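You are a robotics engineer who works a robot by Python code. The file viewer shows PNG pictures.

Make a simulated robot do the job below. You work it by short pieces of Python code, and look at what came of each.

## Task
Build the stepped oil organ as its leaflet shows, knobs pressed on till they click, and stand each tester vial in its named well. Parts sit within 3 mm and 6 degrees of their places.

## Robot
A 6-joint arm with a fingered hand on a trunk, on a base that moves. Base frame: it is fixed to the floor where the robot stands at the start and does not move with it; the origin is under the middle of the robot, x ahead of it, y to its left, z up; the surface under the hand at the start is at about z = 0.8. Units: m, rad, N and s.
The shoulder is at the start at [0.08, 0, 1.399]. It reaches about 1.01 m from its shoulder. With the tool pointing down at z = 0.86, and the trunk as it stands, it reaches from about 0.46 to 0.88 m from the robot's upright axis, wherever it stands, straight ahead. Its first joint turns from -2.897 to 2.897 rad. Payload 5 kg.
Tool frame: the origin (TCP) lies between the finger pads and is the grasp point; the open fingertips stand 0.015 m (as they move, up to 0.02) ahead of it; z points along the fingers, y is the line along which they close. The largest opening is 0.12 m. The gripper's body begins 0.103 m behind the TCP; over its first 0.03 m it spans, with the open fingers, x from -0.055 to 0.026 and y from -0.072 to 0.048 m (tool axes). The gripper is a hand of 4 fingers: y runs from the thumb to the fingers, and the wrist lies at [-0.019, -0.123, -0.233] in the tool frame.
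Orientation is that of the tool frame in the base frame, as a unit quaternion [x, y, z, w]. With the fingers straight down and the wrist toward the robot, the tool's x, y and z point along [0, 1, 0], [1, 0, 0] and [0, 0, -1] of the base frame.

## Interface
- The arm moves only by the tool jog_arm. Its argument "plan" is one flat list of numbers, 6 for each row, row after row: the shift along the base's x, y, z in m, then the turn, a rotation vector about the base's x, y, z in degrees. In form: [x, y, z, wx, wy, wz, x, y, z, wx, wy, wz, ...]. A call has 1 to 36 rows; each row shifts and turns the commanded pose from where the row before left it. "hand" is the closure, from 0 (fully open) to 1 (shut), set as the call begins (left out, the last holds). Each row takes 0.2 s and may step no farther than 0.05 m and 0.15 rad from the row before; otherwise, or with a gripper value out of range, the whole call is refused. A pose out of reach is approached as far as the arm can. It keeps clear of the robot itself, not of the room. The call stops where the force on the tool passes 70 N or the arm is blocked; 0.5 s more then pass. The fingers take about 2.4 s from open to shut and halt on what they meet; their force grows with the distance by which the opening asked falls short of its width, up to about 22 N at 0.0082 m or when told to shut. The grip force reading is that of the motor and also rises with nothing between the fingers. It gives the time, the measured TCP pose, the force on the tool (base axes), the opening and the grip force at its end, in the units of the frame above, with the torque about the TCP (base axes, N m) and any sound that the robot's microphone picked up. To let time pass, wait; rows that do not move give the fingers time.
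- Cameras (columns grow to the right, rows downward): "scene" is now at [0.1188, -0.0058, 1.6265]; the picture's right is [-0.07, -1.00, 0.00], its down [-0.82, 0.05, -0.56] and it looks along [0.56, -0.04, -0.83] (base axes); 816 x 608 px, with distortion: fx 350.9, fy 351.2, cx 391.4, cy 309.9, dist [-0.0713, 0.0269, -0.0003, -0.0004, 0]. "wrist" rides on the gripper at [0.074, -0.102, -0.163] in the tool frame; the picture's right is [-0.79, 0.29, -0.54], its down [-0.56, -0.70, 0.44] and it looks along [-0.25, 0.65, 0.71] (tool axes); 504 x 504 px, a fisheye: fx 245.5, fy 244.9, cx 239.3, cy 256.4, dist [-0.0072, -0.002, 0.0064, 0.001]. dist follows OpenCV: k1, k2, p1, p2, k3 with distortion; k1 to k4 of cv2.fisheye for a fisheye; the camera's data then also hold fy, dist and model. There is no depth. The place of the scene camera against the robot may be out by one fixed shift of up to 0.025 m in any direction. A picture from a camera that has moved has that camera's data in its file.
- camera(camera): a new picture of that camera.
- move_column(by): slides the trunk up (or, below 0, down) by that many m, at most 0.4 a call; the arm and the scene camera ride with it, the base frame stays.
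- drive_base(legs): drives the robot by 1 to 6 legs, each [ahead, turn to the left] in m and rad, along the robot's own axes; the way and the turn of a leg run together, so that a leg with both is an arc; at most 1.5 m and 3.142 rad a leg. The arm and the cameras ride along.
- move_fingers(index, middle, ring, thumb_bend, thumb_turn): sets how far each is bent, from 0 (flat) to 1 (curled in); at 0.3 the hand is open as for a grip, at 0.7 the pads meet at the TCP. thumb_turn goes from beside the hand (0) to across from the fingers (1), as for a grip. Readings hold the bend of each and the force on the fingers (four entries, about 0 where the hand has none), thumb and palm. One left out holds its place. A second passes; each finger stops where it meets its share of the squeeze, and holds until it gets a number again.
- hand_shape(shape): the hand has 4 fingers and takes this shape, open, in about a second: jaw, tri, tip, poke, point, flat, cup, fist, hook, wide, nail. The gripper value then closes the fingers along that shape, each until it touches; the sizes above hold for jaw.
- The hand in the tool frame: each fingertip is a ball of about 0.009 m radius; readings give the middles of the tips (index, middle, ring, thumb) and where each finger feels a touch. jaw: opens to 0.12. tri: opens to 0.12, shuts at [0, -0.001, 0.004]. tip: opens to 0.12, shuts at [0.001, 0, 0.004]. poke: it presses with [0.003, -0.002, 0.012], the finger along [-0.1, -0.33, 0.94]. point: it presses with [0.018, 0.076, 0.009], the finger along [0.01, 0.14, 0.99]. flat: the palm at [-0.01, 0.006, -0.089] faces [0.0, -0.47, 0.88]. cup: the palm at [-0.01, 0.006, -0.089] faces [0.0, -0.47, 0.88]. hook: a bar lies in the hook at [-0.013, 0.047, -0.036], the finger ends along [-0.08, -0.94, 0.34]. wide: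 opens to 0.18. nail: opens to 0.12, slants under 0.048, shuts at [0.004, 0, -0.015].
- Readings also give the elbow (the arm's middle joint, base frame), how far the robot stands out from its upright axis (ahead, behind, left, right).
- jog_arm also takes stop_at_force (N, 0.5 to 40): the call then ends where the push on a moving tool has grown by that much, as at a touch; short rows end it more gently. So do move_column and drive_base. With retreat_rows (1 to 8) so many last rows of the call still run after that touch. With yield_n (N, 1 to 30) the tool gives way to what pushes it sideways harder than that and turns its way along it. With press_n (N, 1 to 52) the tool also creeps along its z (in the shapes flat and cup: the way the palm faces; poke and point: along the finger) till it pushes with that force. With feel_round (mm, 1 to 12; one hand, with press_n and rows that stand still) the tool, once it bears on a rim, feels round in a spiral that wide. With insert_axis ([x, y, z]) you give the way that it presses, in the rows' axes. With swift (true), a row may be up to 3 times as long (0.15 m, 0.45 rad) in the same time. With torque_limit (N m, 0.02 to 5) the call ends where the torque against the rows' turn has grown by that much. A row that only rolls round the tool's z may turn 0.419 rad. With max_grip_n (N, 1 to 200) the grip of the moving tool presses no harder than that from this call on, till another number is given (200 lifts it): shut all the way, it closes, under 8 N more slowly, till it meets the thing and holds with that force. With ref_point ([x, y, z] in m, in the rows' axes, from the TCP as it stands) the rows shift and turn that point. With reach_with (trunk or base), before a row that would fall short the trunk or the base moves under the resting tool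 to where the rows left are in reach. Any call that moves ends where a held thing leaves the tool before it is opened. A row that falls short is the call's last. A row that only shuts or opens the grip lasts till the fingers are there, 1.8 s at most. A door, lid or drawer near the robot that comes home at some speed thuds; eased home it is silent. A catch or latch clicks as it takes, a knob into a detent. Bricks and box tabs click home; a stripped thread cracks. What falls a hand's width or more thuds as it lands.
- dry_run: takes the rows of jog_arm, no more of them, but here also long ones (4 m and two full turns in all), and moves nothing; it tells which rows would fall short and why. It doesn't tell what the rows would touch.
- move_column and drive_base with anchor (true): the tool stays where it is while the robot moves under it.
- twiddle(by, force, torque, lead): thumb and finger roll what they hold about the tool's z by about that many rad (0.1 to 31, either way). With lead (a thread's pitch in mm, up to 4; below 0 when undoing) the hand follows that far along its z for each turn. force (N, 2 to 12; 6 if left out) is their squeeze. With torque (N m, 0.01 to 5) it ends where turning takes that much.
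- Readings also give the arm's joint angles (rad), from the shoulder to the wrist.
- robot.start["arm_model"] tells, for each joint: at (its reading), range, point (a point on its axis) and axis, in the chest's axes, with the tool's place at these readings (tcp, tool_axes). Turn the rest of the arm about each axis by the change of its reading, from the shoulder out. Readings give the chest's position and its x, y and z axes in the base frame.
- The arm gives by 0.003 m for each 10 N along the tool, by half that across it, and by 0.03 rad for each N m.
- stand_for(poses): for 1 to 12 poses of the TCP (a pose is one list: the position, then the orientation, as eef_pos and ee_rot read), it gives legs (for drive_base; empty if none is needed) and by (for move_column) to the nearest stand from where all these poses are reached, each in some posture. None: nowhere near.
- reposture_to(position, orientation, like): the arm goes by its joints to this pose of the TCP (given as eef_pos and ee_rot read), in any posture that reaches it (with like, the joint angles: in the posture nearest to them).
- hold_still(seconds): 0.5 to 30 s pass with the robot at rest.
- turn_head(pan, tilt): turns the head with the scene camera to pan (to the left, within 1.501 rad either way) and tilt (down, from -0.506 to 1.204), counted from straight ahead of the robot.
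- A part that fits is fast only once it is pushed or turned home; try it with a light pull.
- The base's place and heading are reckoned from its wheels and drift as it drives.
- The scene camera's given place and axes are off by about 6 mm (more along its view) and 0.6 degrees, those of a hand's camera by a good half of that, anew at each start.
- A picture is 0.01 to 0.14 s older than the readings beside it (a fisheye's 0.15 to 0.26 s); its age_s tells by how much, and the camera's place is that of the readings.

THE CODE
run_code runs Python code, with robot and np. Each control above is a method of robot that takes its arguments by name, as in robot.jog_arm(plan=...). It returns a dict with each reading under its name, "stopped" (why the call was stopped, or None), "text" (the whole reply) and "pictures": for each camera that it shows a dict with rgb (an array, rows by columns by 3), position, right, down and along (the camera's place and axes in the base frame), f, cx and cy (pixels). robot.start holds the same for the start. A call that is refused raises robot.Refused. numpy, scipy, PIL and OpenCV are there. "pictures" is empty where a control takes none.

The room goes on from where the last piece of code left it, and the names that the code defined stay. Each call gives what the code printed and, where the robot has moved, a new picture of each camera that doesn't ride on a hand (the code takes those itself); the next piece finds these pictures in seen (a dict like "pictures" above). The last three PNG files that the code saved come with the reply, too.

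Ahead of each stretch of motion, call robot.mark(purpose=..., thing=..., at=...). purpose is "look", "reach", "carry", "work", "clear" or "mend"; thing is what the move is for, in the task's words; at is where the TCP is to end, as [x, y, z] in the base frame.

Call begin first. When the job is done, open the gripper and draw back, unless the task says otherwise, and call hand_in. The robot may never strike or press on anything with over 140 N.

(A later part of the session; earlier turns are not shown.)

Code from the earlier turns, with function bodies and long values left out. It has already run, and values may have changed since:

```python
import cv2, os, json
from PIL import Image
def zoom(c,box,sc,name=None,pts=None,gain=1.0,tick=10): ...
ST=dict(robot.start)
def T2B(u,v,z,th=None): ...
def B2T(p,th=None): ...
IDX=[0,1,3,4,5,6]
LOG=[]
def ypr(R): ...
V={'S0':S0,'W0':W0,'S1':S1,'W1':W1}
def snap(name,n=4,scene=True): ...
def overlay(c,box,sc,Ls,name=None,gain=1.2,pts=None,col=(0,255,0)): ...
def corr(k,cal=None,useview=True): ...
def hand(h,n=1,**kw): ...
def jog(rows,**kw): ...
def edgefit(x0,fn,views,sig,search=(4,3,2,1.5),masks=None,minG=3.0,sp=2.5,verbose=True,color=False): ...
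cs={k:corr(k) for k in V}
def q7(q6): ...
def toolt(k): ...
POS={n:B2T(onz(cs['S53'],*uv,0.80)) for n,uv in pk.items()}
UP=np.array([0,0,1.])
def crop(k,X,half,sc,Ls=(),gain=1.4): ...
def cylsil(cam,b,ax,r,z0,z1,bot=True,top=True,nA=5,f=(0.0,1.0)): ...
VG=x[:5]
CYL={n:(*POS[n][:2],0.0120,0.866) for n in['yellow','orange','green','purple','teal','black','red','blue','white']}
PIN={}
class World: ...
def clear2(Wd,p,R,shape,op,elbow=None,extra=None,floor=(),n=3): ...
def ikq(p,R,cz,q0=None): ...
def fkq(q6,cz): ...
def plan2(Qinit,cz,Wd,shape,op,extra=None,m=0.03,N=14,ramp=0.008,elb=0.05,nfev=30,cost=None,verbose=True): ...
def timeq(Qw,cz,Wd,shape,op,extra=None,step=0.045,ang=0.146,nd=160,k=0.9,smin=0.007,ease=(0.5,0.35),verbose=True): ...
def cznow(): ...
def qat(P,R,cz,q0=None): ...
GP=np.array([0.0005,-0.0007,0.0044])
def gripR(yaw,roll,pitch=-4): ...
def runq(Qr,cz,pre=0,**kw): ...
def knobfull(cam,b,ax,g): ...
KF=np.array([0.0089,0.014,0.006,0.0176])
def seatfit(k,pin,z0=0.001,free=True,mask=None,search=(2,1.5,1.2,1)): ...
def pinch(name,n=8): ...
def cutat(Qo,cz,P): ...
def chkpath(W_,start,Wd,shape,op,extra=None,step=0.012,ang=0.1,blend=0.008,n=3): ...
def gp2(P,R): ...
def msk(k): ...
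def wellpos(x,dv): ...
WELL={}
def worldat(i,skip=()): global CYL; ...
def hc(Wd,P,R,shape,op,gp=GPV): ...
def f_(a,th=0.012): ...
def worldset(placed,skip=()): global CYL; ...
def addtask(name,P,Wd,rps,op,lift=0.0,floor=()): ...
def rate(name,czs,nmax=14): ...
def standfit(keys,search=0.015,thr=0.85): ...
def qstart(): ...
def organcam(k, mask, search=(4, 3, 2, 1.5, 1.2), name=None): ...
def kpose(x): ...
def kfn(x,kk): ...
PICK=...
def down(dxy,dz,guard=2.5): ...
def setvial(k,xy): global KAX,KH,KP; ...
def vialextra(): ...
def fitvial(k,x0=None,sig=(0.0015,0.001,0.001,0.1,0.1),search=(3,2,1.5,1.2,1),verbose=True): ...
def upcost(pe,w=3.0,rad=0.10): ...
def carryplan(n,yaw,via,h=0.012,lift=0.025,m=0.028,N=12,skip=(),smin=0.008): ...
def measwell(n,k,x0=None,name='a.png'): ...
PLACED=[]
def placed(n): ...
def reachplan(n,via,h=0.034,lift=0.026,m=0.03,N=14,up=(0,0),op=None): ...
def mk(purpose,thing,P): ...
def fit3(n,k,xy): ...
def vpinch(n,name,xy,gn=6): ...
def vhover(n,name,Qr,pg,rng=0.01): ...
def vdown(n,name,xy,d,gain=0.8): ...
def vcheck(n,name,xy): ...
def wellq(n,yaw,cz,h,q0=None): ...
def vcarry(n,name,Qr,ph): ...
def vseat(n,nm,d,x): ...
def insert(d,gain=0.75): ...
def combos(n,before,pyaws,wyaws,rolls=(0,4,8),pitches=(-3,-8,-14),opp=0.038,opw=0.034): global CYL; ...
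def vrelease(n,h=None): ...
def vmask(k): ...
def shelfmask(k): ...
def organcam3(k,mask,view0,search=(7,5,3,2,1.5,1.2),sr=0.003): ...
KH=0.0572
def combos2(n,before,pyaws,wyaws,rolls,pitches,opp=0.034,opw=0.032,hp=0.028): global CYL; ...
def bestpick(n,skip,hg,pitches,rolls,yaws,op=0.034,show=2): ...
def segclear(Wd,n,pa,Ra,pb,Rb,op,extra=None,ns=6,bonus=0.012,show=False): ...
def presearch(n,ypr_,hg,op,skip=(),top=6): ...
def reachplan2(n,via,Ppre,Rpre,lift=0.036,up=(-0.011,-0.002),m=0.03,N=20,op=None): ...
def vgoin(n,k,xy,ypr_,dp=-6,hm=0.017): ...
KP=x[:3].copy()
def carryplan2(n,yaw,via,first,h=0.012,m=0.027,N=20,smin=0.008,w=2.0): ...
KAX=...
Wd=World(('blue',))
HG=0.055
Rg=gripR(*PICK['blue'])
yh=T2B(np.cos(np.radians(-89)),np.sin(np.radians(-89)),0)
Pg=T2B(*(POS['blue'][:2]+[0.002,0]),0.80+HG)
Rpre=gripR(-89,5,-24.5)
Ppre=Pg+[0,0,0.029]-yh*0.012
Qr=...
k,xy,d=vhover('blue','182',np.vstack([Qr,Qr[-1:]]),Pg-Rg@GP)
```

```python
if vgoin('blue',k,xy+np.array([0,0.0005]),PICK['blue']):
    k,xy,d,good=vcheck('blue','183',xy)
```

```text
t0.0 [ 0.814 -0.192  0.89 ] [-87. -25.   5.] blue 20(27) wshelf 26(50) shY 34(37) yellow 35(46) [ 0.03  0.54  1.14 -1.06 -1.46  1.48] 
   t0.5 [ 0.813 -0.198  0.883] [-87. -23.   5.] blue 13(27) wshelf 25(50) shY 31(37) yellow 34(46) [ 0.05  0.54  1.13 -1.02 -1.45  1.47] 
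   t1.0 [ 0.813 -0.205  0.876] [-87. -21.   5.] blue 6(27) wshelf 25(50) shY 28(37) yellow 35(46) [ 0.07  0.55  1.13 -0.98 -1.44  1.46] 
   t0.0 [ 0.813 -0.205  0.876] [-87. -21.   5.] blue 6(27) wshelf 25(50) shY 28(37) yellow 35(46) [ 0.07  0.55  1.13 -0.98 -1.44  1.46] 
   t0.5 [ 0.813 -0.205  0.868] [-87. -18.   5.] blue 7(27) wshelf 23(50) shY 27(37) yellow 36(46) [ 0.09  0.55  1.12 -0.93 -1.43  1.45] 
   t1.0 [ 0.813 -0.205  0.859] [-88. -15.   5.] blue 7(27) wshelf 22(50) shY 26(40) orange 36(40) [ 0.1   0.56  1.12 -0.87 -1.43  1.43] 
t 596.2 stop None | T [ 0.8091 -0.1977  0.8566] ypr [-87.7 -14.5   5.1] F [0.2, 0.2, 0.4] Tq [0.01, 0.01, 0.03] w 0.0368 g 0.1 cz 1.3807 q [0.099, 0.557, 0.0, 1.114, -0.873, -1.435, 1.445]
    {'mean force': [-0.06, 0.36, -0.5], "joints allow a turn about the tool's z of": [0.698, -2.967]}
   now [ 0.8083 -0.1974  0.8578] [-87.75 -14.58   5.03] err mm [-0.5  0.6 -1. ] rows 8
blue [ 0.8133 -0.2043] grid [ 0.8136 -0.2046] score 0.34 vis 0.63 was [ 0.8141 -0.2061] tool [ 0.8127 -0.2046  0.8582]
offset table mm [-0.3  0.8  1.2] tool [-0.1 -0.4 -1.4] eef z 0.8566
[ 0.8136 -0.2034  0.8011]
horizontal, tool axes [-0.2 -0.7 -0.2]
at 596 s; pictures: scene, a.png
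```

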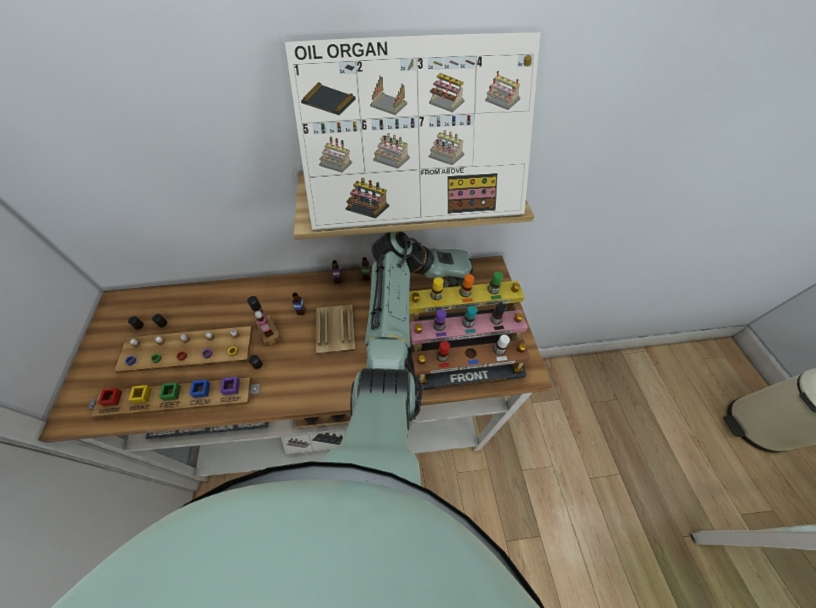

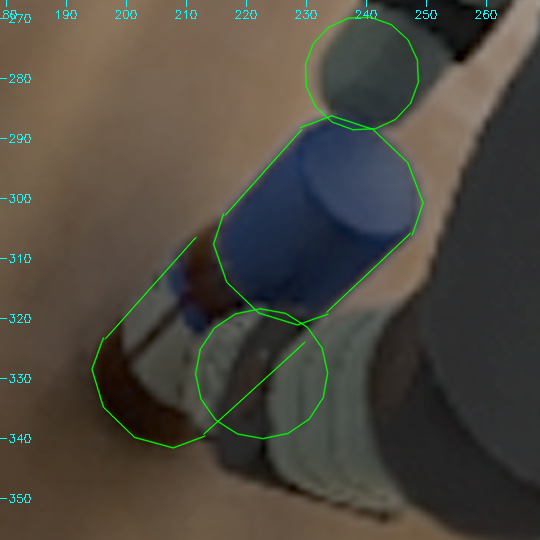

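```python
xy0=xy.copy()
hand(1.0,2,max_grip_n=6);snap('184',scene=False);k='W184';cs[k]=corr(k);print(ST.get('touch'))
setvial(k,xy0);KAX=KAX/np.linalg.norm(KAX);CYL.pop('blue',None)
t=V[k]['st']['touch'];mid=(np.array(t[0])+np.array(t[3]))/2
x,b,a,L=fitvial(k,np.r_[(mid+KP)/2,0,0],search=(4,3,2,1.5,1.2,1));p,R=toolt(k)
Image.fromarray(crop(k,p+R@(b+a*0.035),45,8,L,gain=1.6)).save('a.png')
KP=x[:3].copy();KAX=a.copy();BIAS=np.array([0.002,0.002,0.0])
Qr,ph=carryplan2('blue',-71,[((0.825,-0.14,0.90),-80,-16),((0.815,-0.07,0.925),-68,-16),((0.76,0.0,0.95),-60,-10),((0.66,0.01,0.98),-62,0),((0.56,-0.04,0.99),-68,0),((0.525,-0.12,0.985),-70,0),((0.545,-0.18,0.975),-71,0)],((0.001,0,0.012),-4),N=26,h=0.011)
```

```text
t 598.1 stop None | T [ 0.8091 -0.1978  0.8565] ypr [-87.7 -14.5   5.1] F [-0.2, 0.2, -0.4] Tq [-0.02, 0.0, 0.01] w 0.018 g 6.0 cz 1.3807 q [0.099, 0.557, 0.0, 1.114, -0.874, -1.435, 1.445]
    {'mean force': [0.21, 0.05, 0.16], 'touch': [[0.0021, 0.0119, 0.0037], None, None, [-0.0008, -0.0096, 0.0052]], "joints allow a turn about the tool's z of": [0.698, -2.967]}
   now [ 0.8083 -0.1974  0.8576] [-87.74 -14.59   5.01] ff [5.2, 0.1, 0.1, 0.0, 5.5, 0.0] tips [[0.0009, 0.0183, 0.0049], [-0.0104, -0.0041, -0.0655], [-0.0331, -0.0071, -0.0748], [0.0001, -0.0179, 0.0047]] bend [0.63, 0.98, 1.0, 0.65, 1.0]
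[[0.0021, 0.0119, 0.0037], None, None, [-0.0008, -0.0096, 0.0052]]
KP [ 0.0002 -0.0013  0.0038] KAX [ 0.087  0.251 -0.964] KH 0.0541 touch mid [0.0006 0.0012 0.0044]
edgefit n 109 med 0.23 inl 0.94
W184 x [ 0.0009 -0.0001  0.0021 -0.0042 -0.042 ] axis [0.004 0.042 0.999] tilt 2.4 bottom [ 0.8136 -0.2073  0.802 ]
opt 8.3s 0.272
rows 30 len 0.62 table -2@0%(62) shB 7@100%(62) shP 12@100%(62) red 22@100%(29) wshelf 24@0%(50) shY 25@0%(40) q6 -1.83 q4 1.11
   [ 0.813 -0.205  0.857] [-88. -15.   5.] tilt 2 table -2(62) wshelf 24(50) shY 25(40) [ 0.1   0.56  1.11 -0.87 -1.43  1.45]
   [ 0.814 -0.205  0.869] [-88. -18.   5.] tilt 6 table 10(62) wshelf 25(50) shY 27(37) [ 0.08  0.56  1.11 -0.95 -1.44  1.47]
   [ 0.814 -0.182  0.881] [-83. -22.   6.] tilt 10 table 22(62) wshelf 27(50) shY 29(37) [ 0.03  0.49  1.21 -1.   -1.42  1.43]
   [ 0.811 -0.137  0.893] [-75. -25.   5.] tilt 13 yellow 27(40) wshelf 27(50) pinL3 28(46) [-0.04  0.4   1.36 -1.03 -1.39  1.36]
   [ 0.804 -0.092  0.907] [-68. -26.   5.] tilt 13 wshelf 27(50) shY 28(18) chL3 30(18) [-0.11  0.34  1.5  -1.01 -1.39  1.26]
   [ 0.794 -0.051  0.928] [-63. -25.   4.] tilt 12 shY 27(20) wshelf 29(50) chL3 35(20) [-0.17  0.3   1.63 -0.97 -1.43  1.14]
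   [ 0.765 -0.018  0.947] [-59. -22.   2.] tilt 10 shY 27(22) pinL3 31(22) wshelf 35(51) [-0.23  0.25  1.79 -0.92 -1.52  1.02]
   [ 0.724 -0.004  0.964] [-59. -18.   3.] tilt 6 pinL3 27(22) wshelf 28(51) shY 30(0) [-0.24  0.2   1.97 -0.86 -1.63  0.95]
   [ 0.677 -0.008  0.979] [-61. -13.   5.] tilt 1 pinL3 27(1) shY 28(0) shP 39(62) [-0.22  0.14  2.14 -0.8  -1.75  0.9 ]
   [ 0.63  -0.023  0.992] [-62. -12.   6.] tilt 0 pinL2 29(62) shP 30(62) shY 36(62) [-0.19  0.07  2.3  -0.79 -1.81  0.85]
   [ 0.59  -0.047  0.999] [-64. -12.   6.] tilt 0 shP 27(62) pinL2 31(62) chL2 46(62) [-0.14 -0.01  2.41 -0.79 -1.83  0.81]
   [ 0.548 -0.088  0.997] [-69. -12.   5.] tilt 0 red 29(62) pinL1 46(62) shP 55(62) [-0.02 -0.08  2.48 -0.76 -1.82  0.79]
   [ 0.531 -0.13   0.986] [-73. -12.   5.] tilt 0 red 26(62) shB 52(62) pinL1 64(62) [ 0.11 -0.11  2.47 -0.72 -1.76  0.78]
   [ 0.551 -0.167  0.965] [-73. -12.   5.] tilt 0 red 27(62) shB 28(62) shP 43(62) [ 0.22 -0.08  2.36 -0.65 -1.64  0.77]
   [ 0.576 -0.185  0.948] [-71. -12.   5.] tilt 0 shB 12(62) shP 19(62) red 24(28) [ 0.27 -0.05  2.27 -0.6  -1.56  0.75]
   [ 0.582 -0.19   0.943] [-70. -12.   5.] tilt 0 shB 7(62) shP 12(62) red 22(29) [ 0.28 -0.04  2.24 -0.58 -1.54  0.75]
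at 598 s; pictures: scene, a.png
```

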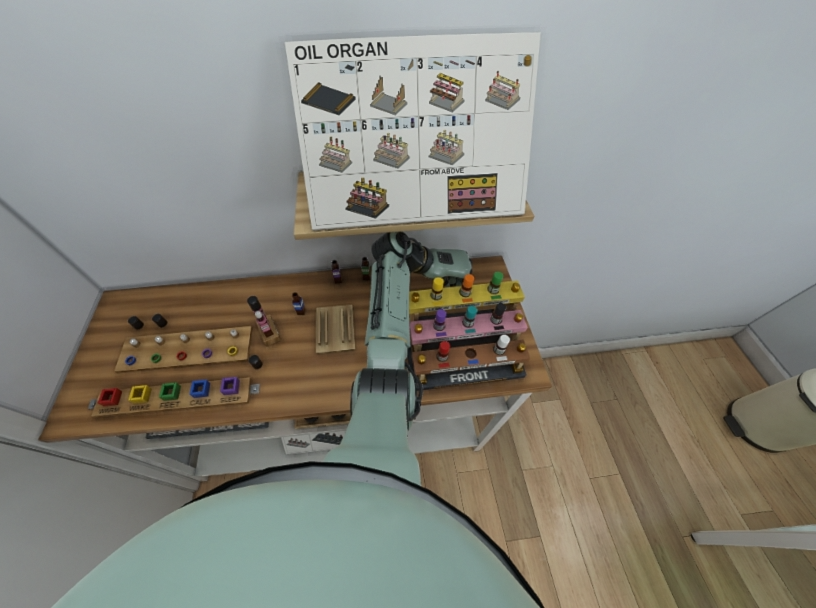

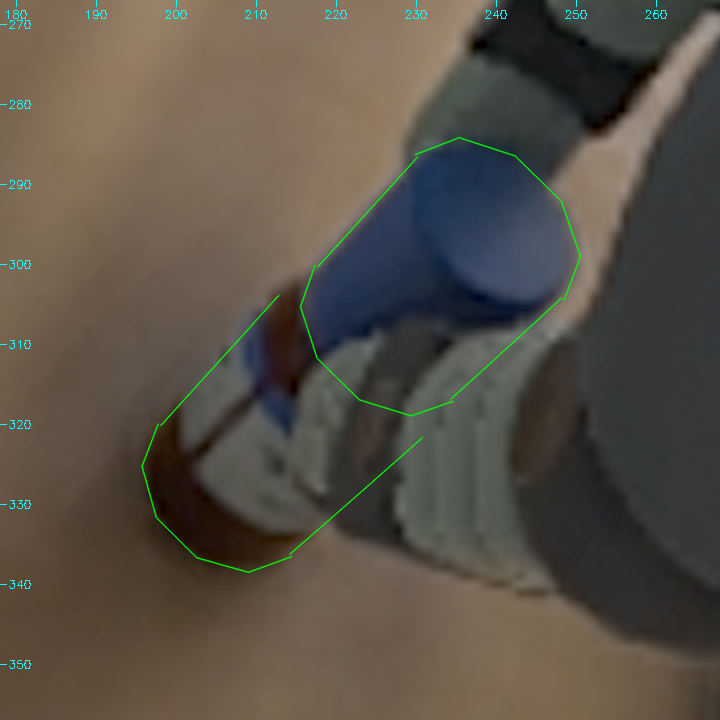

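```python
k,d,x,a=vcarry('blue','185',np.vstack([Qr,Qr[-1:]]),ph)
p,R=toolt(k);Wd=World(())
for f in (0,0.5,1): print(clear2(Wd,p+T2B(d[0],d[1],(d[2]-0.0135)*f),R,'tip',0.018,n=3)[1],'|',clear2(Wd,p+T2B(d[0],d[1],(d[2]-0.0135)*f),R,'tip',0.030,n=3)[1])
```

```text
t 604.9 stop None | T [ 0.577  -0.1844  0.945 ] ypr [-69.7 -11.9   5.2] F [-0.9, 0.0, 0.3] Tq [-0.03, -0.01, -0.02] w 0.0162 g 6.3 cz 1.3807 q [0.284, -0.031, 0.0, 2.246, -0.578, -1.548, 0.737]
    {'mean force': [-0.11, 0.22, -0.29], 'touch': [[0.0019, 0.0138, 0.0042], None, None, [0.0004, -0.0093, 0.005]], "joints allow a turn about the tool's z of": [0.698, -2.094]}
edgefit n 978 med 0.2 inl 0.89
W185 cam shift [0.6 1.6 2. ] [0.08 0.04 0.78]
edgefit n 103 med 0.25 inl 0.81
W185 x [ 0.0013  0.0006  0.0024 -0.0018  0.0047] axis [ 0.006 -0.008  1.   ] tilt 0.6 bottom [ 0.5811 -0.1903  0.887 ]
well - vial bottom mm [  0.5  -1.4 -10.7] nominal [  1.   -1.8 -10.8] touch [[0.0019, 0.0138, 0.0042], None, None, [0.0004, -0.0093, 0.005]]
shP 24(0) red 25(29) white 32(1) | red 21(29) shP 24(0) white 28(0)
shP 16(0) red 18(29) white 27(2) | red 14(29) shP 15(0) white 23(1)
red 12(30) shP 13(0) white 21(2) | red 9(30) shP 11(0) white 18(2)
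at 605 s; pictures: scene, a.png
```

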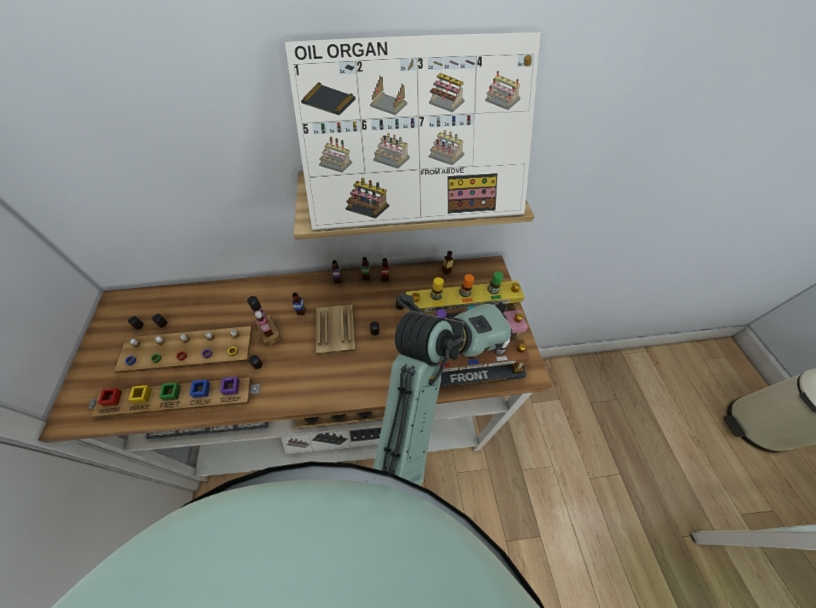

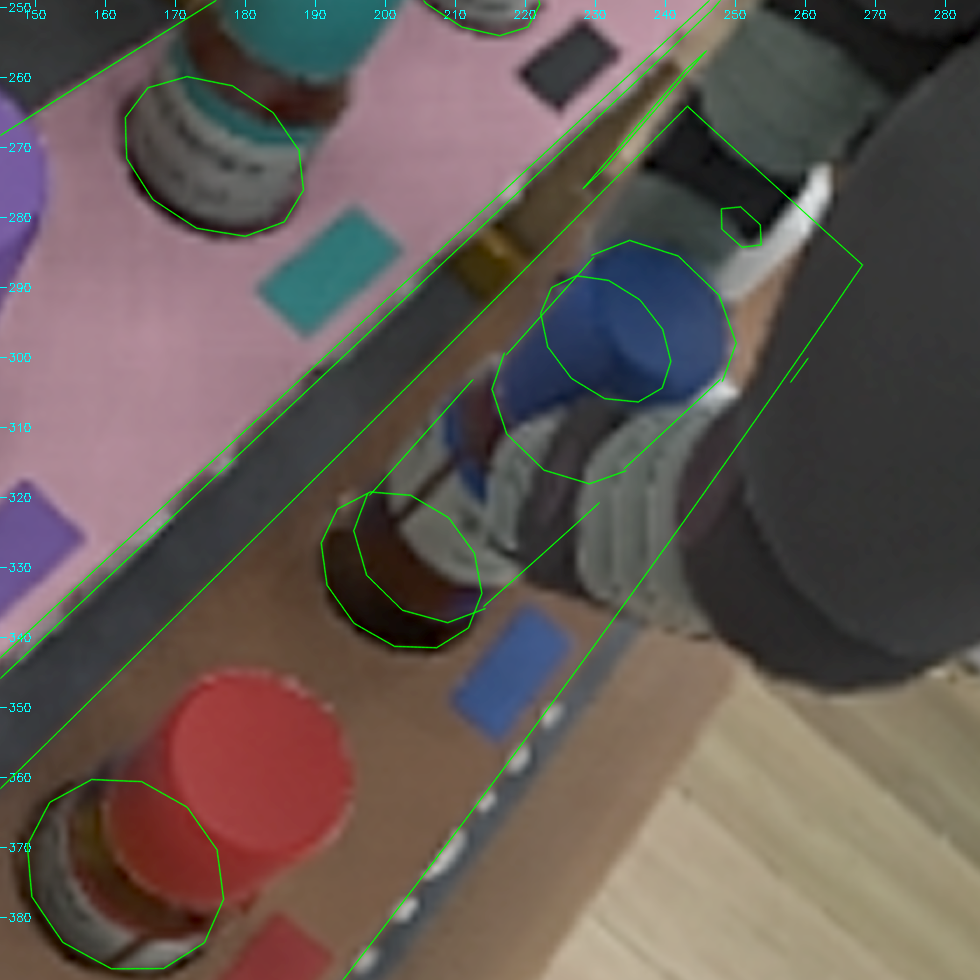

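```python
KP=x[:3].copy()
dz=d[2]+0.005
jog([[d[0]*0.5,d[1]*0.5,dz*0.35],[d[0]*0.4,d[1]*0.4,dz*0.45],[0,0,dz*0.2],[0,0,0]])
snap('186',scene=False);k='W186';dfit,x2,a2=measwell('blue',k)
p,R=toolt(k);d=np.array(WELL['blue'])-B2T(p+R@(KP-KAX*KH));print((d*1000).round(1))
if np.hypot(*d[:2])<0.0027 and -d[2]>0.001:
    insert(d)
    snap('187',scene=False);k='W187';measwell('blue',k,None,name='b.png')
```

```text
t 605.8 stop None | T [ 0.5794 -0.1847  0.9397] ypr [-69.6 -11.9   5.2] F [0.5, -1.8, -0.7] Tq [0.02, 0.01, -0.03] w 0.0162 g 5.8 cz 1.3807 q [0.288, -0.038, 0.0, 2.236, -0.574, -1.531, 0.742]
    {'touch': [[0.0026, 0.0129, 0.0037], None, None, [-0.0004, -0.0095, 0.0045]], "joints allow a turn about the tool's z of": [0.698, -2.094]}
   now [ 0.5772 -0.1853  0.9389] [-69.71 -11.82   5.15] moved [ 0.  -2.  -5.7] F_T [ 0.8 -1.7 -0.7] ff [5.0, 0.0, 0.0, 0.0, 5.1, 0.0]
edgefit n 971 med 0.19 inl 0.91
W186 cam shift [2.  0.7 1.4] [0.02 0.04 0.21]
edgefit n 98 med 0.26 inl 0.88
W186 x [ 0.0013  0.0005  0.0024 -0.0379 -0.0006] axis [0.039 0.008 0.999] tilt 2.3 bottom [ 0.5794 -0.1921  0.8817]
well - vial bottom mm [ 2.1  0.4 -5.5] nominal [ 0.2 -0.2 -5.4] touch [[0.0026, 0.0129, 0.0037], None, None, [-0.0004, -0.0095, 0.0045]]
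[ 0.2 -0.2 -5.4]
t 608.5 stop stopped in row 11: the force on the tool changed by as much as was asked; the commanded pose now lies on the row's line, as far along as the tool got | T [ 0.5794 -0.1849  0.9217] ypr [-69.6 -11.9   5.2] F [0.8, 0.2, 0.4] Tq [-0.01, 0.05, -0.02] w 0.0163 g 5.6 cz 1.3807 q [0.284, -0.059, 0.0, 2.201, -0.578, -1.485, 0.773]
    {'touch': [[0.0018, 0.012, 0.0042], None, None, [0.0001, -0.0101, 0.0052]], "joints allow a turn about the tool's z of": [0.873, -2.094], 'stopped in row 11': "the force on the tool changed by as much as was asked; the commanded pose now lies on the row's line, as far along as the tool got"}
   now [ 0.5782 -0.1849  0.9211] [-69.69 -11.81   5.15] moved [  1.    0.4 -17.8] F_T [0.8 0.3 0.4] ff [5.3, 0.0, 0.0, 0.0, 5.3, 0.0]
went down 18.0 of 17.4 None
edgefit n 1005 med 0.2 inl 0.86
W187 cam shift [2.2 0.9 0.8] [0.04 0.02 0.25]
edgefit n 97 med 0.29 inl 0.84
W187 x [ 0.0012  0.0004  0.0024 -0.0389 -0.1127] axis [0.005 0.114 0.993] tilt 6.5 bottom [ 0.5816 -0.1976  0.8648]
well - vial bottom mm [-0.1  5.9 11.4] nominal [-0.4 -0.3 11.7] touch [[0.0018, 0.012, 0.0042], None, None, [0.0001, -0.0101, 0.0052]]
at 608 s; pictures: scene, a.png, b.png
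```

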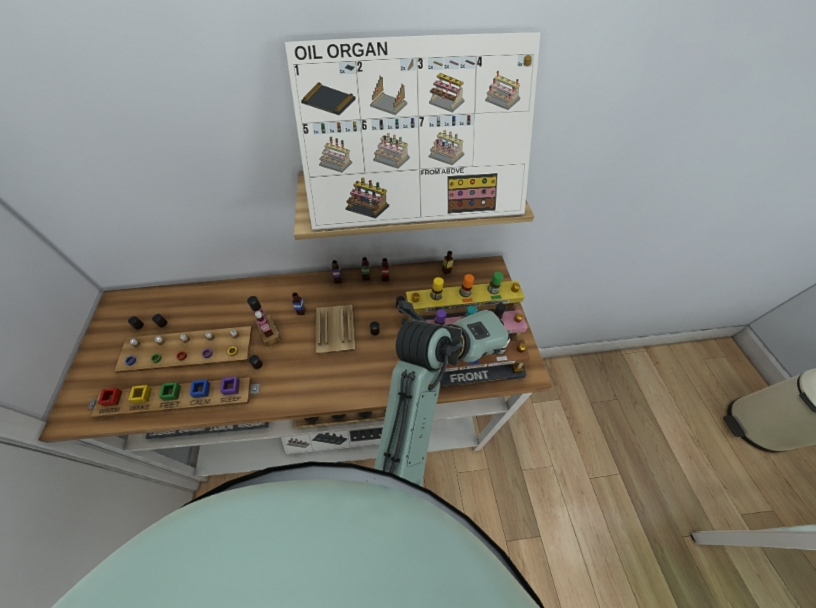

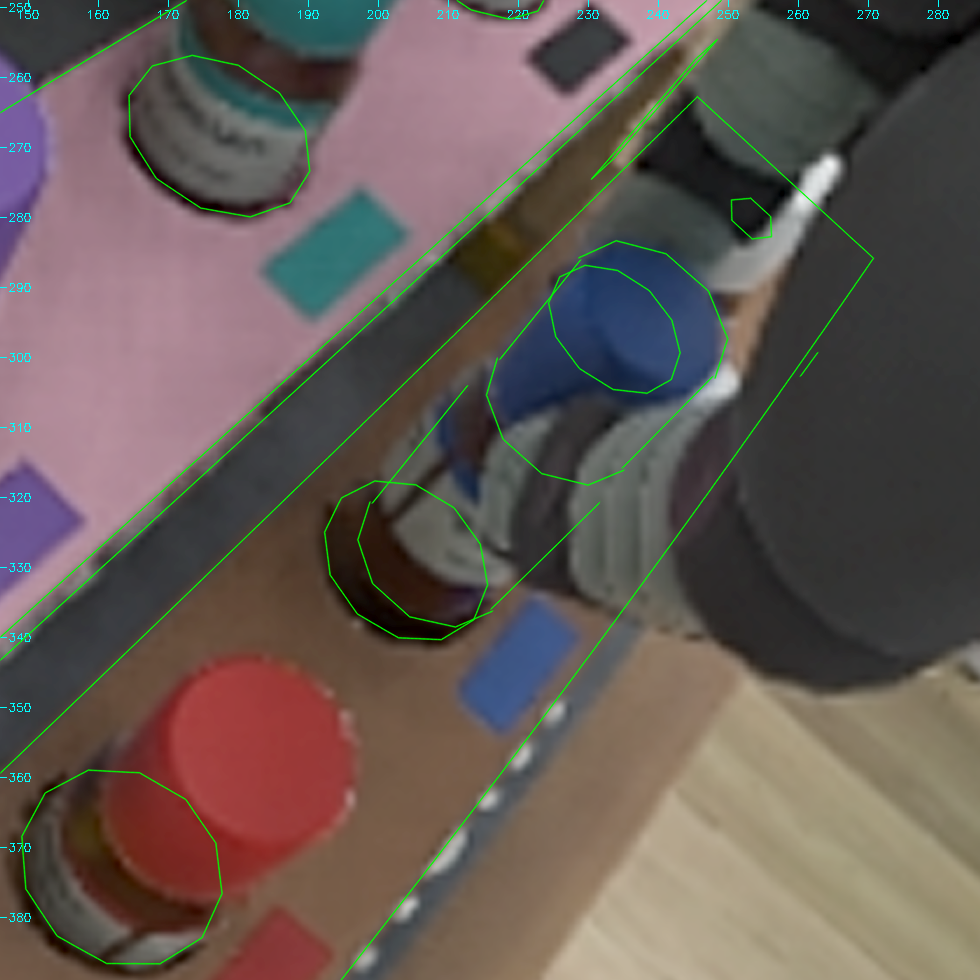

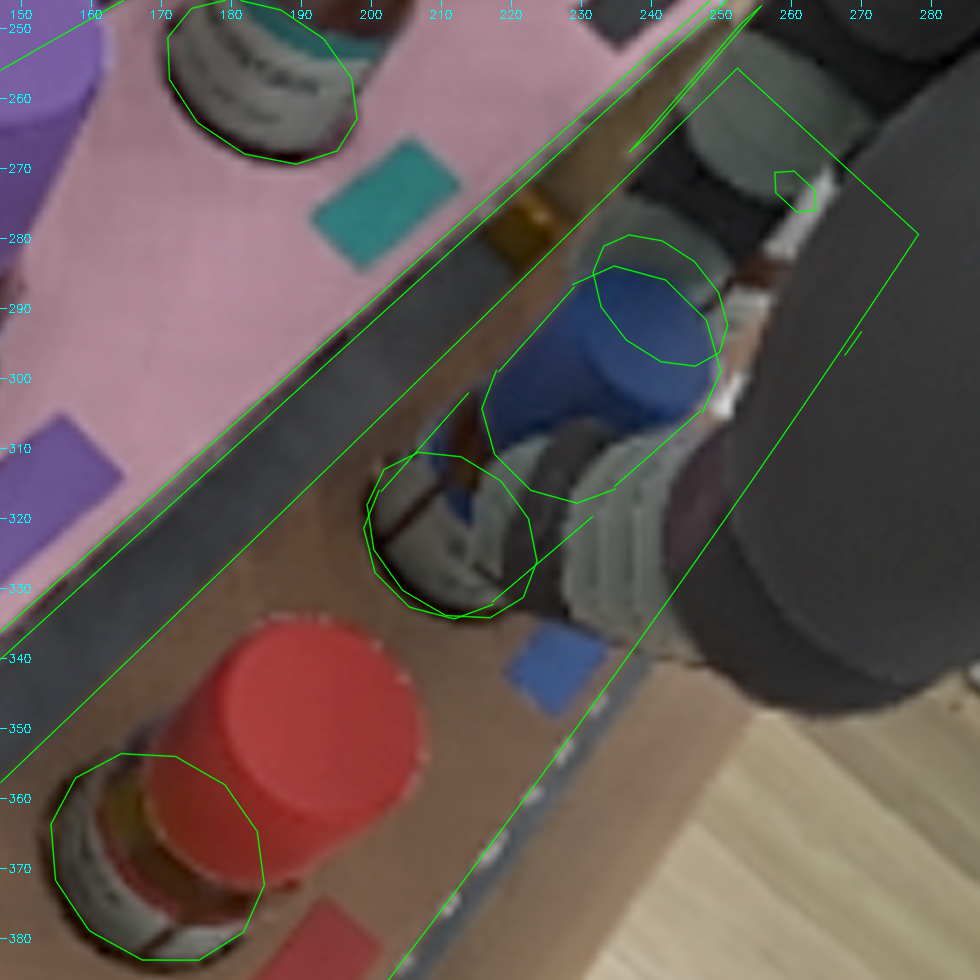

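```python
vrelease('blue',round(1-0.031/0.12,3));cz=cznow()
Wd=World(());q0=qstart();p0,R0_,_=fkq(q0,cz)
def qq(dp,R,qs): return ikq(p0+T2B(*dp),R,cz,q7(qs))[0][IDX]
qa=qq((-0.011,-0.004,0.036),R0_,q0)
qb=qq((-0.03,0.012,0.07),gripR(-70,5,-13),qa)
Q1=timeq(np.array([q0,qa,qb]),cz,Wd,'tip',0.031,smin=0.007)
for q in Q1:
    p,R,el=fkq(q,cz);print('  ',B2T(p).round(3),ypr(R).round(0),clear2(Wd,p,R,'tip',0.031,el,n=3)[1],q.round(2))
qe=qat(T2B(0.585,0.14,1.0),gripR(-45,3,-10),cz,qb);qm=qat(T2B(0.56,-0.05,1.02),gripR(-62,4,-14),cz,qb)
Qo=plan2([qb,qm,qe],cz,Wd,'tip',0.08,m=0.045,N=8)
Q2=timeq(Qo,cz,Wd,'tip',0.12)
for q in Q2:
    p,R,el=fkq(q,cz);print('  ',B2T(p).round(3),ypr(R).round(0),clear2(Wd,p,R,'tip',0.12,el,n=2)[1],q.round(2))
```

```text
t 610.0 stop None | T [ 0.5795 -0.1851  0.9214] ypr [-69.6 -11.9   5.2] F [0.4, -0.5, 0.9] Tq [-0.03, 0.0, 0.03] w 0.0299 g 0.1 cz 1.3807 q [0.286, -0.059, 0.0, 2.201, -0.578, -1.485, 0.773]
    {'mean force': [-0.04, 0.26, 0.17], "joints allow a turn about the tool's z of": [0.873, -2.094]}
   now [ 0.5783 -0.1851  0.9207] [-69.7  -11.8    5.15] ff [0.0, 0.0, 0.1, 0.0, 0.0, 0.0] tips [[0.001, 0.0254, 0.005], [-0.012, -0.0039, -0.0584], [-0.0326, -0.0081, -0.066], [0.0002, -0.0255, 0.0048]] bend [0.59, 0.95, 0.96, 0.6, 1.0]
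rows 9 len 0.08 blue 2@21%(27) shP 7@0%(0) red 8@0%(29) white 21@0%(2) shB 27@0%(27) teal 29@0%(5) q6 -1.65 q4 2.2
   [ 0.584 -0.19   0.921] [-70. -12.   5.] blue 5(0) shP 7(0) red 8(29) [ 0.29 -0.06  2.2  -0.58 -1.48  0.78]
   [ 0.583 -0.191  0.924] [-70. -12.   5.] blue 4(27) shP 9(0) red 10(29) [ 0.29 -0.06  2.2  -0.57 -1.49  0.77]
   [ 0.582 -0.193  0.93 ] [-70. -12.   5.] blue 3(27) shP 13(0) red 14(29) [ 0.3  -0.05  2.21 -0.57 -1.5   0.75]
   [ 0.581 -0.194  0.936] [-70. -12.   5.] blue 2(27) shP 18(0) red 18(29) [ 0.3  -0.04  2.23 -0.57 -1.52  0.74]
   [ 0.579 -0.195  0.942] [-70. -12.   5.] blue 3(27) red 23(29) shP 23(0) [ 0.31 -0.04  2.24 -0.56 -1.53  0.73]
   [ 0.577 -0.195  0.948] [-70. -12.   5.] blue 6(27) white 26(0) red 28(28) [ 0.31 -0.03  2.26 -0.56 -1.55  0.72]
   [ 0.575 -0.195  0.954] [-70. -12.   5.] blue 12(27) white 30(0) red 32(28) [ 0.31 -0.03  2.28 -0.56 -1.56  0.7 ]
   [ 0.568 -0.192  0.966] [-70. -12.   5.] blue 26(27) red 39(27) white 41(0) [ 0.31 -0.03  2.32 -0.56 -1.59  0.68]
   [ 0.56  -0.185  0.982] [-69. -13.   5.] blue 44(0) red 48(27) teal 53(0) [ 0.3  -0.04  2.37 -0.57 -1.63  0.65]
   [ 0.554 -0.178  0.991] [-69. -13.   5.] blue 54(0) red 55(27) teal 60(0) [ 0.28 -0.04  2.41 -0.58 -1.65  0.64]
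opt 0.4s 0.168
rows 9 len 0.32 purple 40@39%(0) teal 46@18%(0) red 50@0%(27) black 53@0%(0) white 64@0%(0) blue 66@10%(0) q6 -1.98 q4 2.39
   [ 0.554 -0.178  0.991] [-69. -13.   5.] red 50(27) black 53(0) [ 0.28 -0.04  2.41 -0.58 -1.65  0.64]
   [ 0.556 -0.156  0.994] [-67. -13.   5.] teal 54(0) red 56(27) [ 0.22 -0.05  2.43 -0.61 -1.68  0.65]
   [ 0.56  -0.115  0.998] [-64. -13.   4.] teal 46(0) purple 63(0) [ 0.09 -0.07  2.47 -0.66 -1.73  0.67]
   [ 0.564 -0.074  1.001] [-61. -12.   4.] purple 42(0) teal 64(0) [-0.04 -0.08  2.49 -0.7  -1.77  0.69]
   [ 0.568 -0.038  1.002] [-57. -12.   4.] purple 43(0) pinL2 72(0) [-0.15 -0.07  2.5  -0.73 -1.81  0.71]
   [0.574 0.005 1.003] [-54. -12.   4.] shY 68(0) purple 69(0) [-0.27 -0.06  2.49 -0.77 -1.85  0.74]
   [0.579 0.049 1.003] [-50. -11.   4.] shY 78(0) pinL3 87(0) [-0.4  -0.03  2.47 -0.81 -1.89  0.76]
   [0.583 0.093 1.003] [-47. -11.   3.] shY 109(0) pinL3 119(0) [-0.51  0.    2.43 -0.84 -1.93  0.79]
   [0.584 0.124 1.004] [-45. -10.   3.] wshelf 127(8) shY 137(0) [-0.59  0.04  2.4  -0.86 -1.96  0.81]
   [0.584 0.139 1.004] [-44. -10.   3.] wshelf 126(8) leaf 143(8) [-0.63  0.06  2.39 -0.88 -1.98  0.81]
at 610 s; pictures: scene
```

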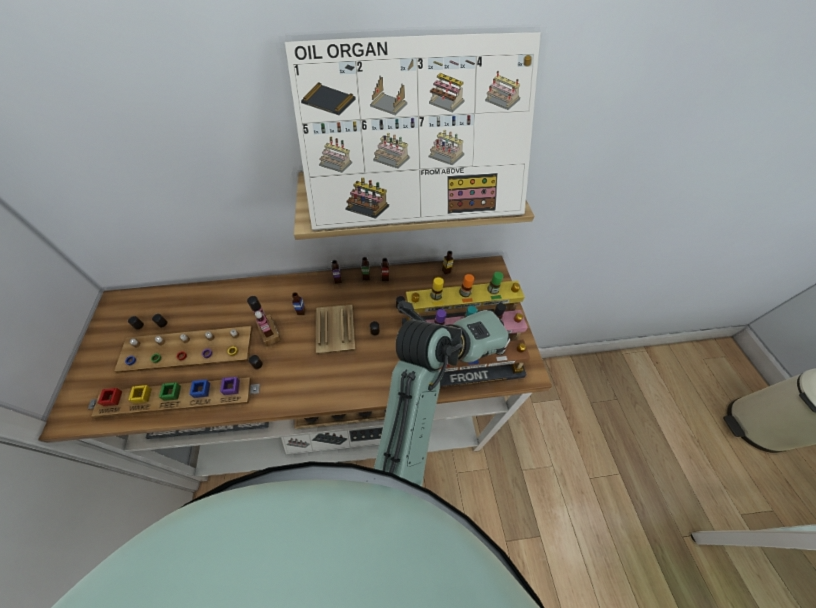

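```python
mk('clear','blue tester vial',fkq(qe,cz)[0])
e=np.array([-0.011,-0.0028,0.036])
jog([e*0.08,e*0.17,e*0.25,e*0.25,e*0.25,[-0.007,0.005,0.014],[-0.007,0.007,0.013],[-0.004,0.004,0.006],[0,0,0]])
snap('188',scene=False)
ok=not ST['stopped']
if ok:
    cz=cznow();q0=qstart();qe=qat(T2B(0.59,0.14,0.99),gripR(-42,3,-12),cz,q0)
    Qo=plan2([q0,qm,qe],cz,Wd,'tip',0.10,m=0.045,N=8);Q2=timeq(Qo,cz,Wd,'tip',0.12)
    runq(np.vstack([Q2,Q2[-1:]]),cz,hand=0.0)
    snap('189',n=8)
    print(ST.get('heard'),ST['gripper_width'])
    Image.fromarray(zoom(V['W188'],(0,120,360,480),3,gain=1.3,tick=50)).save('a.png')
    Image.fromarray(zoom(V['S189'],(385,255,545,405),7,gain=1.2,tick=20)).save('b.png')
    Image.fromarray(zoom(V['W189'],(0,0,504,504),2,gain=1.3,tick=50)).save('c.png')
```

```text
t 612.0 stop None | T [ 0.5489 -0.1716  0.9913] ypr [-69.6 -12.    5.2] F [0.8, -0.2, -0.4] Tq [0.0, 0.0, 0.02] w 0.0302 g 0.0 cz 1.3807 q [0.276, -0.031, 0.0, 2.412, -0.586, -1.686, 0.649]
    {"joints allow a turn about the tool's z of": [0.524, -1.745]}
   now [ 0.5481 -0.1719  0.9914] [-69.61 -12.     5.06] moved [-30.2  13.2  70.7] F_T [ 0.8 -0.1 -0.4] ff [0.0, 0.1, 0.0, 0.0, 0.1, 0.0]
opt 0.6s 0.165
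rows 9 len 0.32 purple 41@41%(0) teal 48@18%(0) red 51@0%(27) black 54@0%(0) white 63@0%(0) shY 66@63%(0) q6 -1.89 q4 2.38
t 614.1 stop None | T [0.5835 0.1438 0.9931] ypr [-41.4 -12.1   3. ] F [0.0, -0.2, -0.7] Tq [0.0, 0.01, 0.01] w 0.111 g 0.1 cz 1.3807 q [-0.63, 0.014, 0.0, 2.37, -0.86, -1.89, 0.829]
    {"joints allow a turn about the tool's z of": [0.175, -1.92]}
None 0.111
at 618 s; pictures: scene, a.png, b.png, c.png
```

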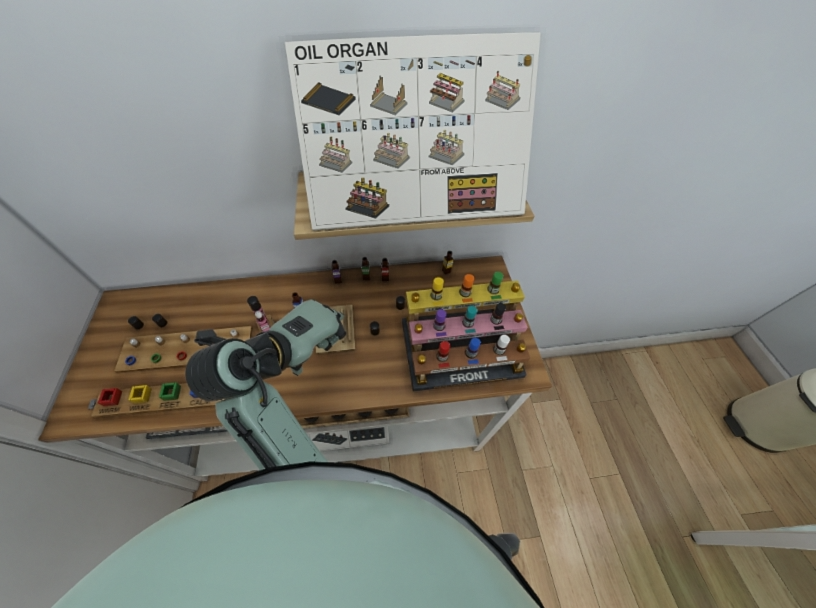

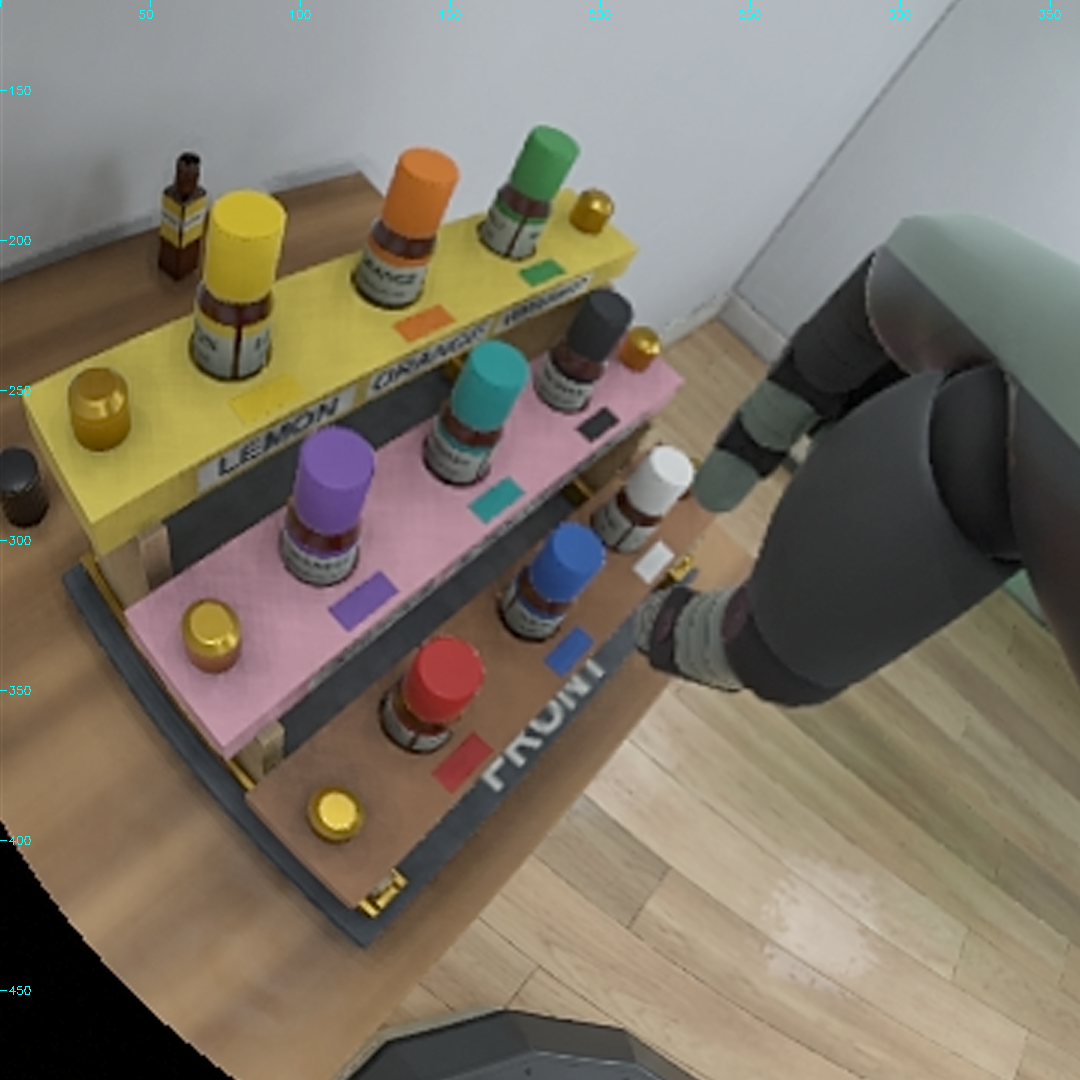

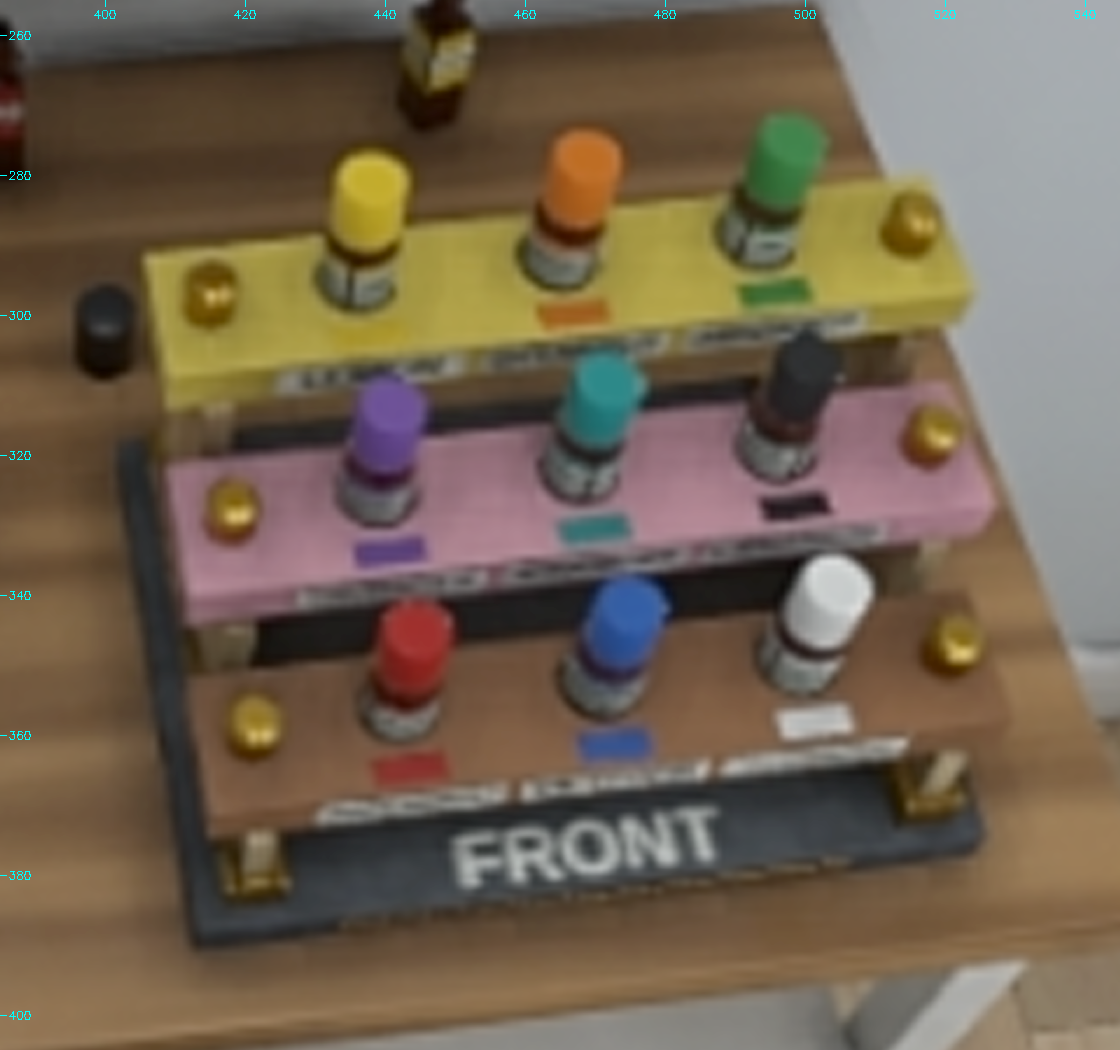

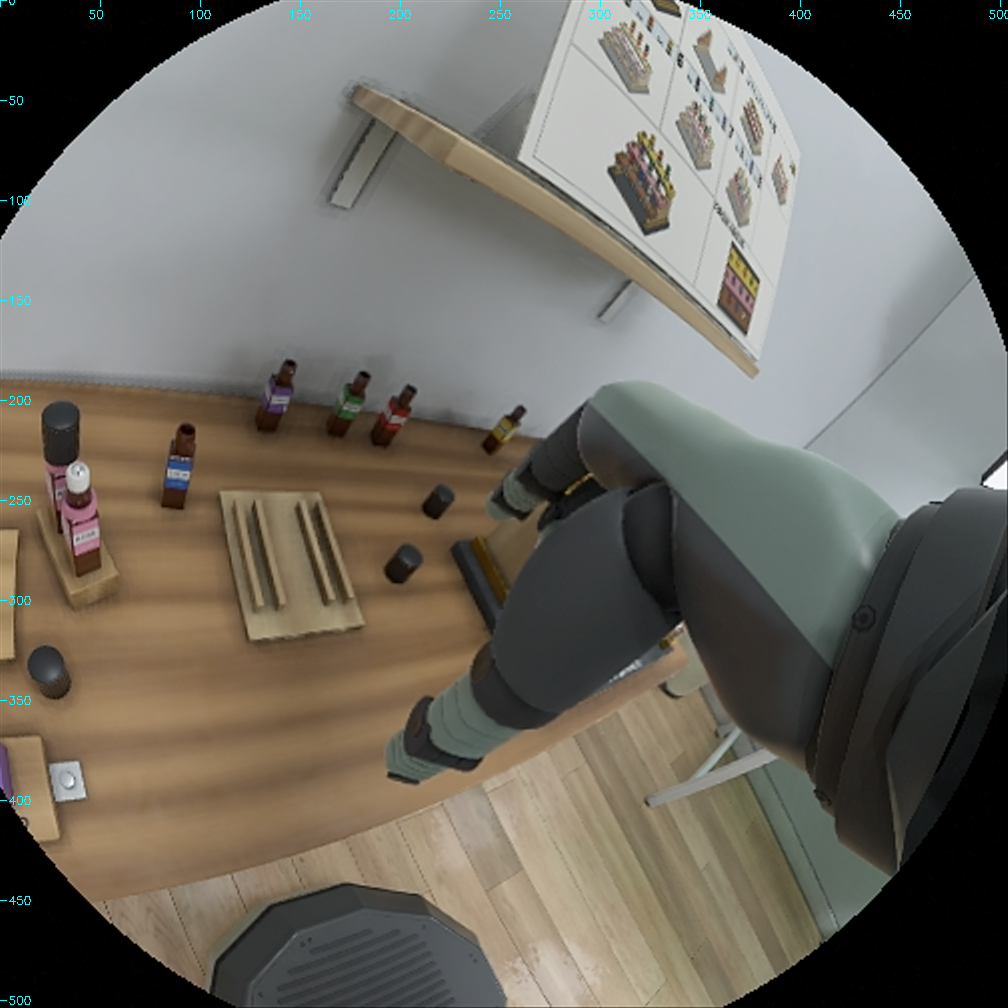

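```python
print([(l['time_s'],l['heard']) for l in LOG if l.get('heard')])
k='W188';cs[k]=corr(k);A=organcam2(k,vmask(k),0.003);c=cs[k];Ls=list(A)
for n in PLACED:
    w=np.array(WELL[n])
    def fn(x,kk):
        a=np.r_[x[3],x[4],1.0];a/=np.linalg.norm(a);b=T2B(*(w+[x[0],x[1],-0.0135+x[2]]));a=T2B(*a)
        return cylsil(c['position'],b,a,VG[0],0.019,VG[1],top=False,bot=False)+cylsil(c['position'],b,a,VG[2],VG[3],VG[4],nA=6)
    xx=edgefit(np.zeros(5),fn,{k:c},[0.001,0.001,0.002,0.05,0.05],search=(2,1.5,1.2),sp=1.0,verbose=False);Ls+=fn(xx,k)
    print(n,'offset mm',(xx[:3]*1000).round(1),'tilt deg %.1f'%np.degrees(np.hypot(xx[3],xx[4])))
for pin in ('L1','L2','L3','R2','R3'):
    x_,_=seatfit(k,pin,0.0);Ls+=knobfull(c['position'],T2B(*(PIN[pin]-[0,0,0.009]+x_)),UP,KF)
Image.fromarray(overlay(c,(0,140,260,440),4,Ls,gain=1.3)).save('a.png')
Image.fromarray(zoom(V['S189'],(285,30,545,235),4,gain=1.0,tick=50)).save('b.png')
S0=robot.start['pictures']['scene']['rgb']
Image.fromarray(np.vstack([cv2.resize(S0,None,fx=1.3,fy=1.3,interpolation=cv2.INTER_CUBIC)[:620],cv2.resize(V['S189']['rgb'],None,fx=1.3,fy=1.3,interpolation=cv2.INTER_CUBIC)[:620]])).save('c.png')
```

```text
[(75.8, 'thud'), (242.3, 'snap'), (267.2, 'snap'), (293.7, 'pop, pop'), (316.3, 'snap'), (324.1, 'snap'), (331.9, 'snap'), (351.4, 'snap'), (373.8, 'snap'), (431.5, 'snap')]
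edgefit n 804 med 0.19 inl 0.94
W188 cam shift [0.7 3.3 5.4] [-0.02  0.15  0.29]
yellow offset mm [0.1 0.4 0.2] tilt deg 0.4
orange offset mm [ 0.4 -0.  -0.3] tilt deg 1.6
green offset mm [0.6 0.7 0.1] tilt deg 1.9
black offset mm [ 0.2 -0.2 -3.3] tilt deg 6.1
teal offset mm [0.6 0.2 0.7] tilt deg 0.2
purple offset mm [0.8 1.7 1.2] tilt deg 1.4
red offset mm [1.1 1.8 0.6] tilt deg 1.6
white offset mm [-0.2 -0.2  0.3] tilt deg 0.7
blue offset mm [0.5 0.2 0.6] tilt deg 0.8
W188 L1 knob offset mm [ 0.2  0.1 -1. ]
W188 L2 knob offset mm [-0.1 -0.3 -0.3]
W188 L3 knob offset mm [-1.8  0.1  1.5]
W188 R2 knob offset mm [ 0.7  0.1 -0.4]
W188 R3 knob offset mm [ 0.3  0.  -0.3]
at 618 s; pictures: a.png, b.png, c.png
```

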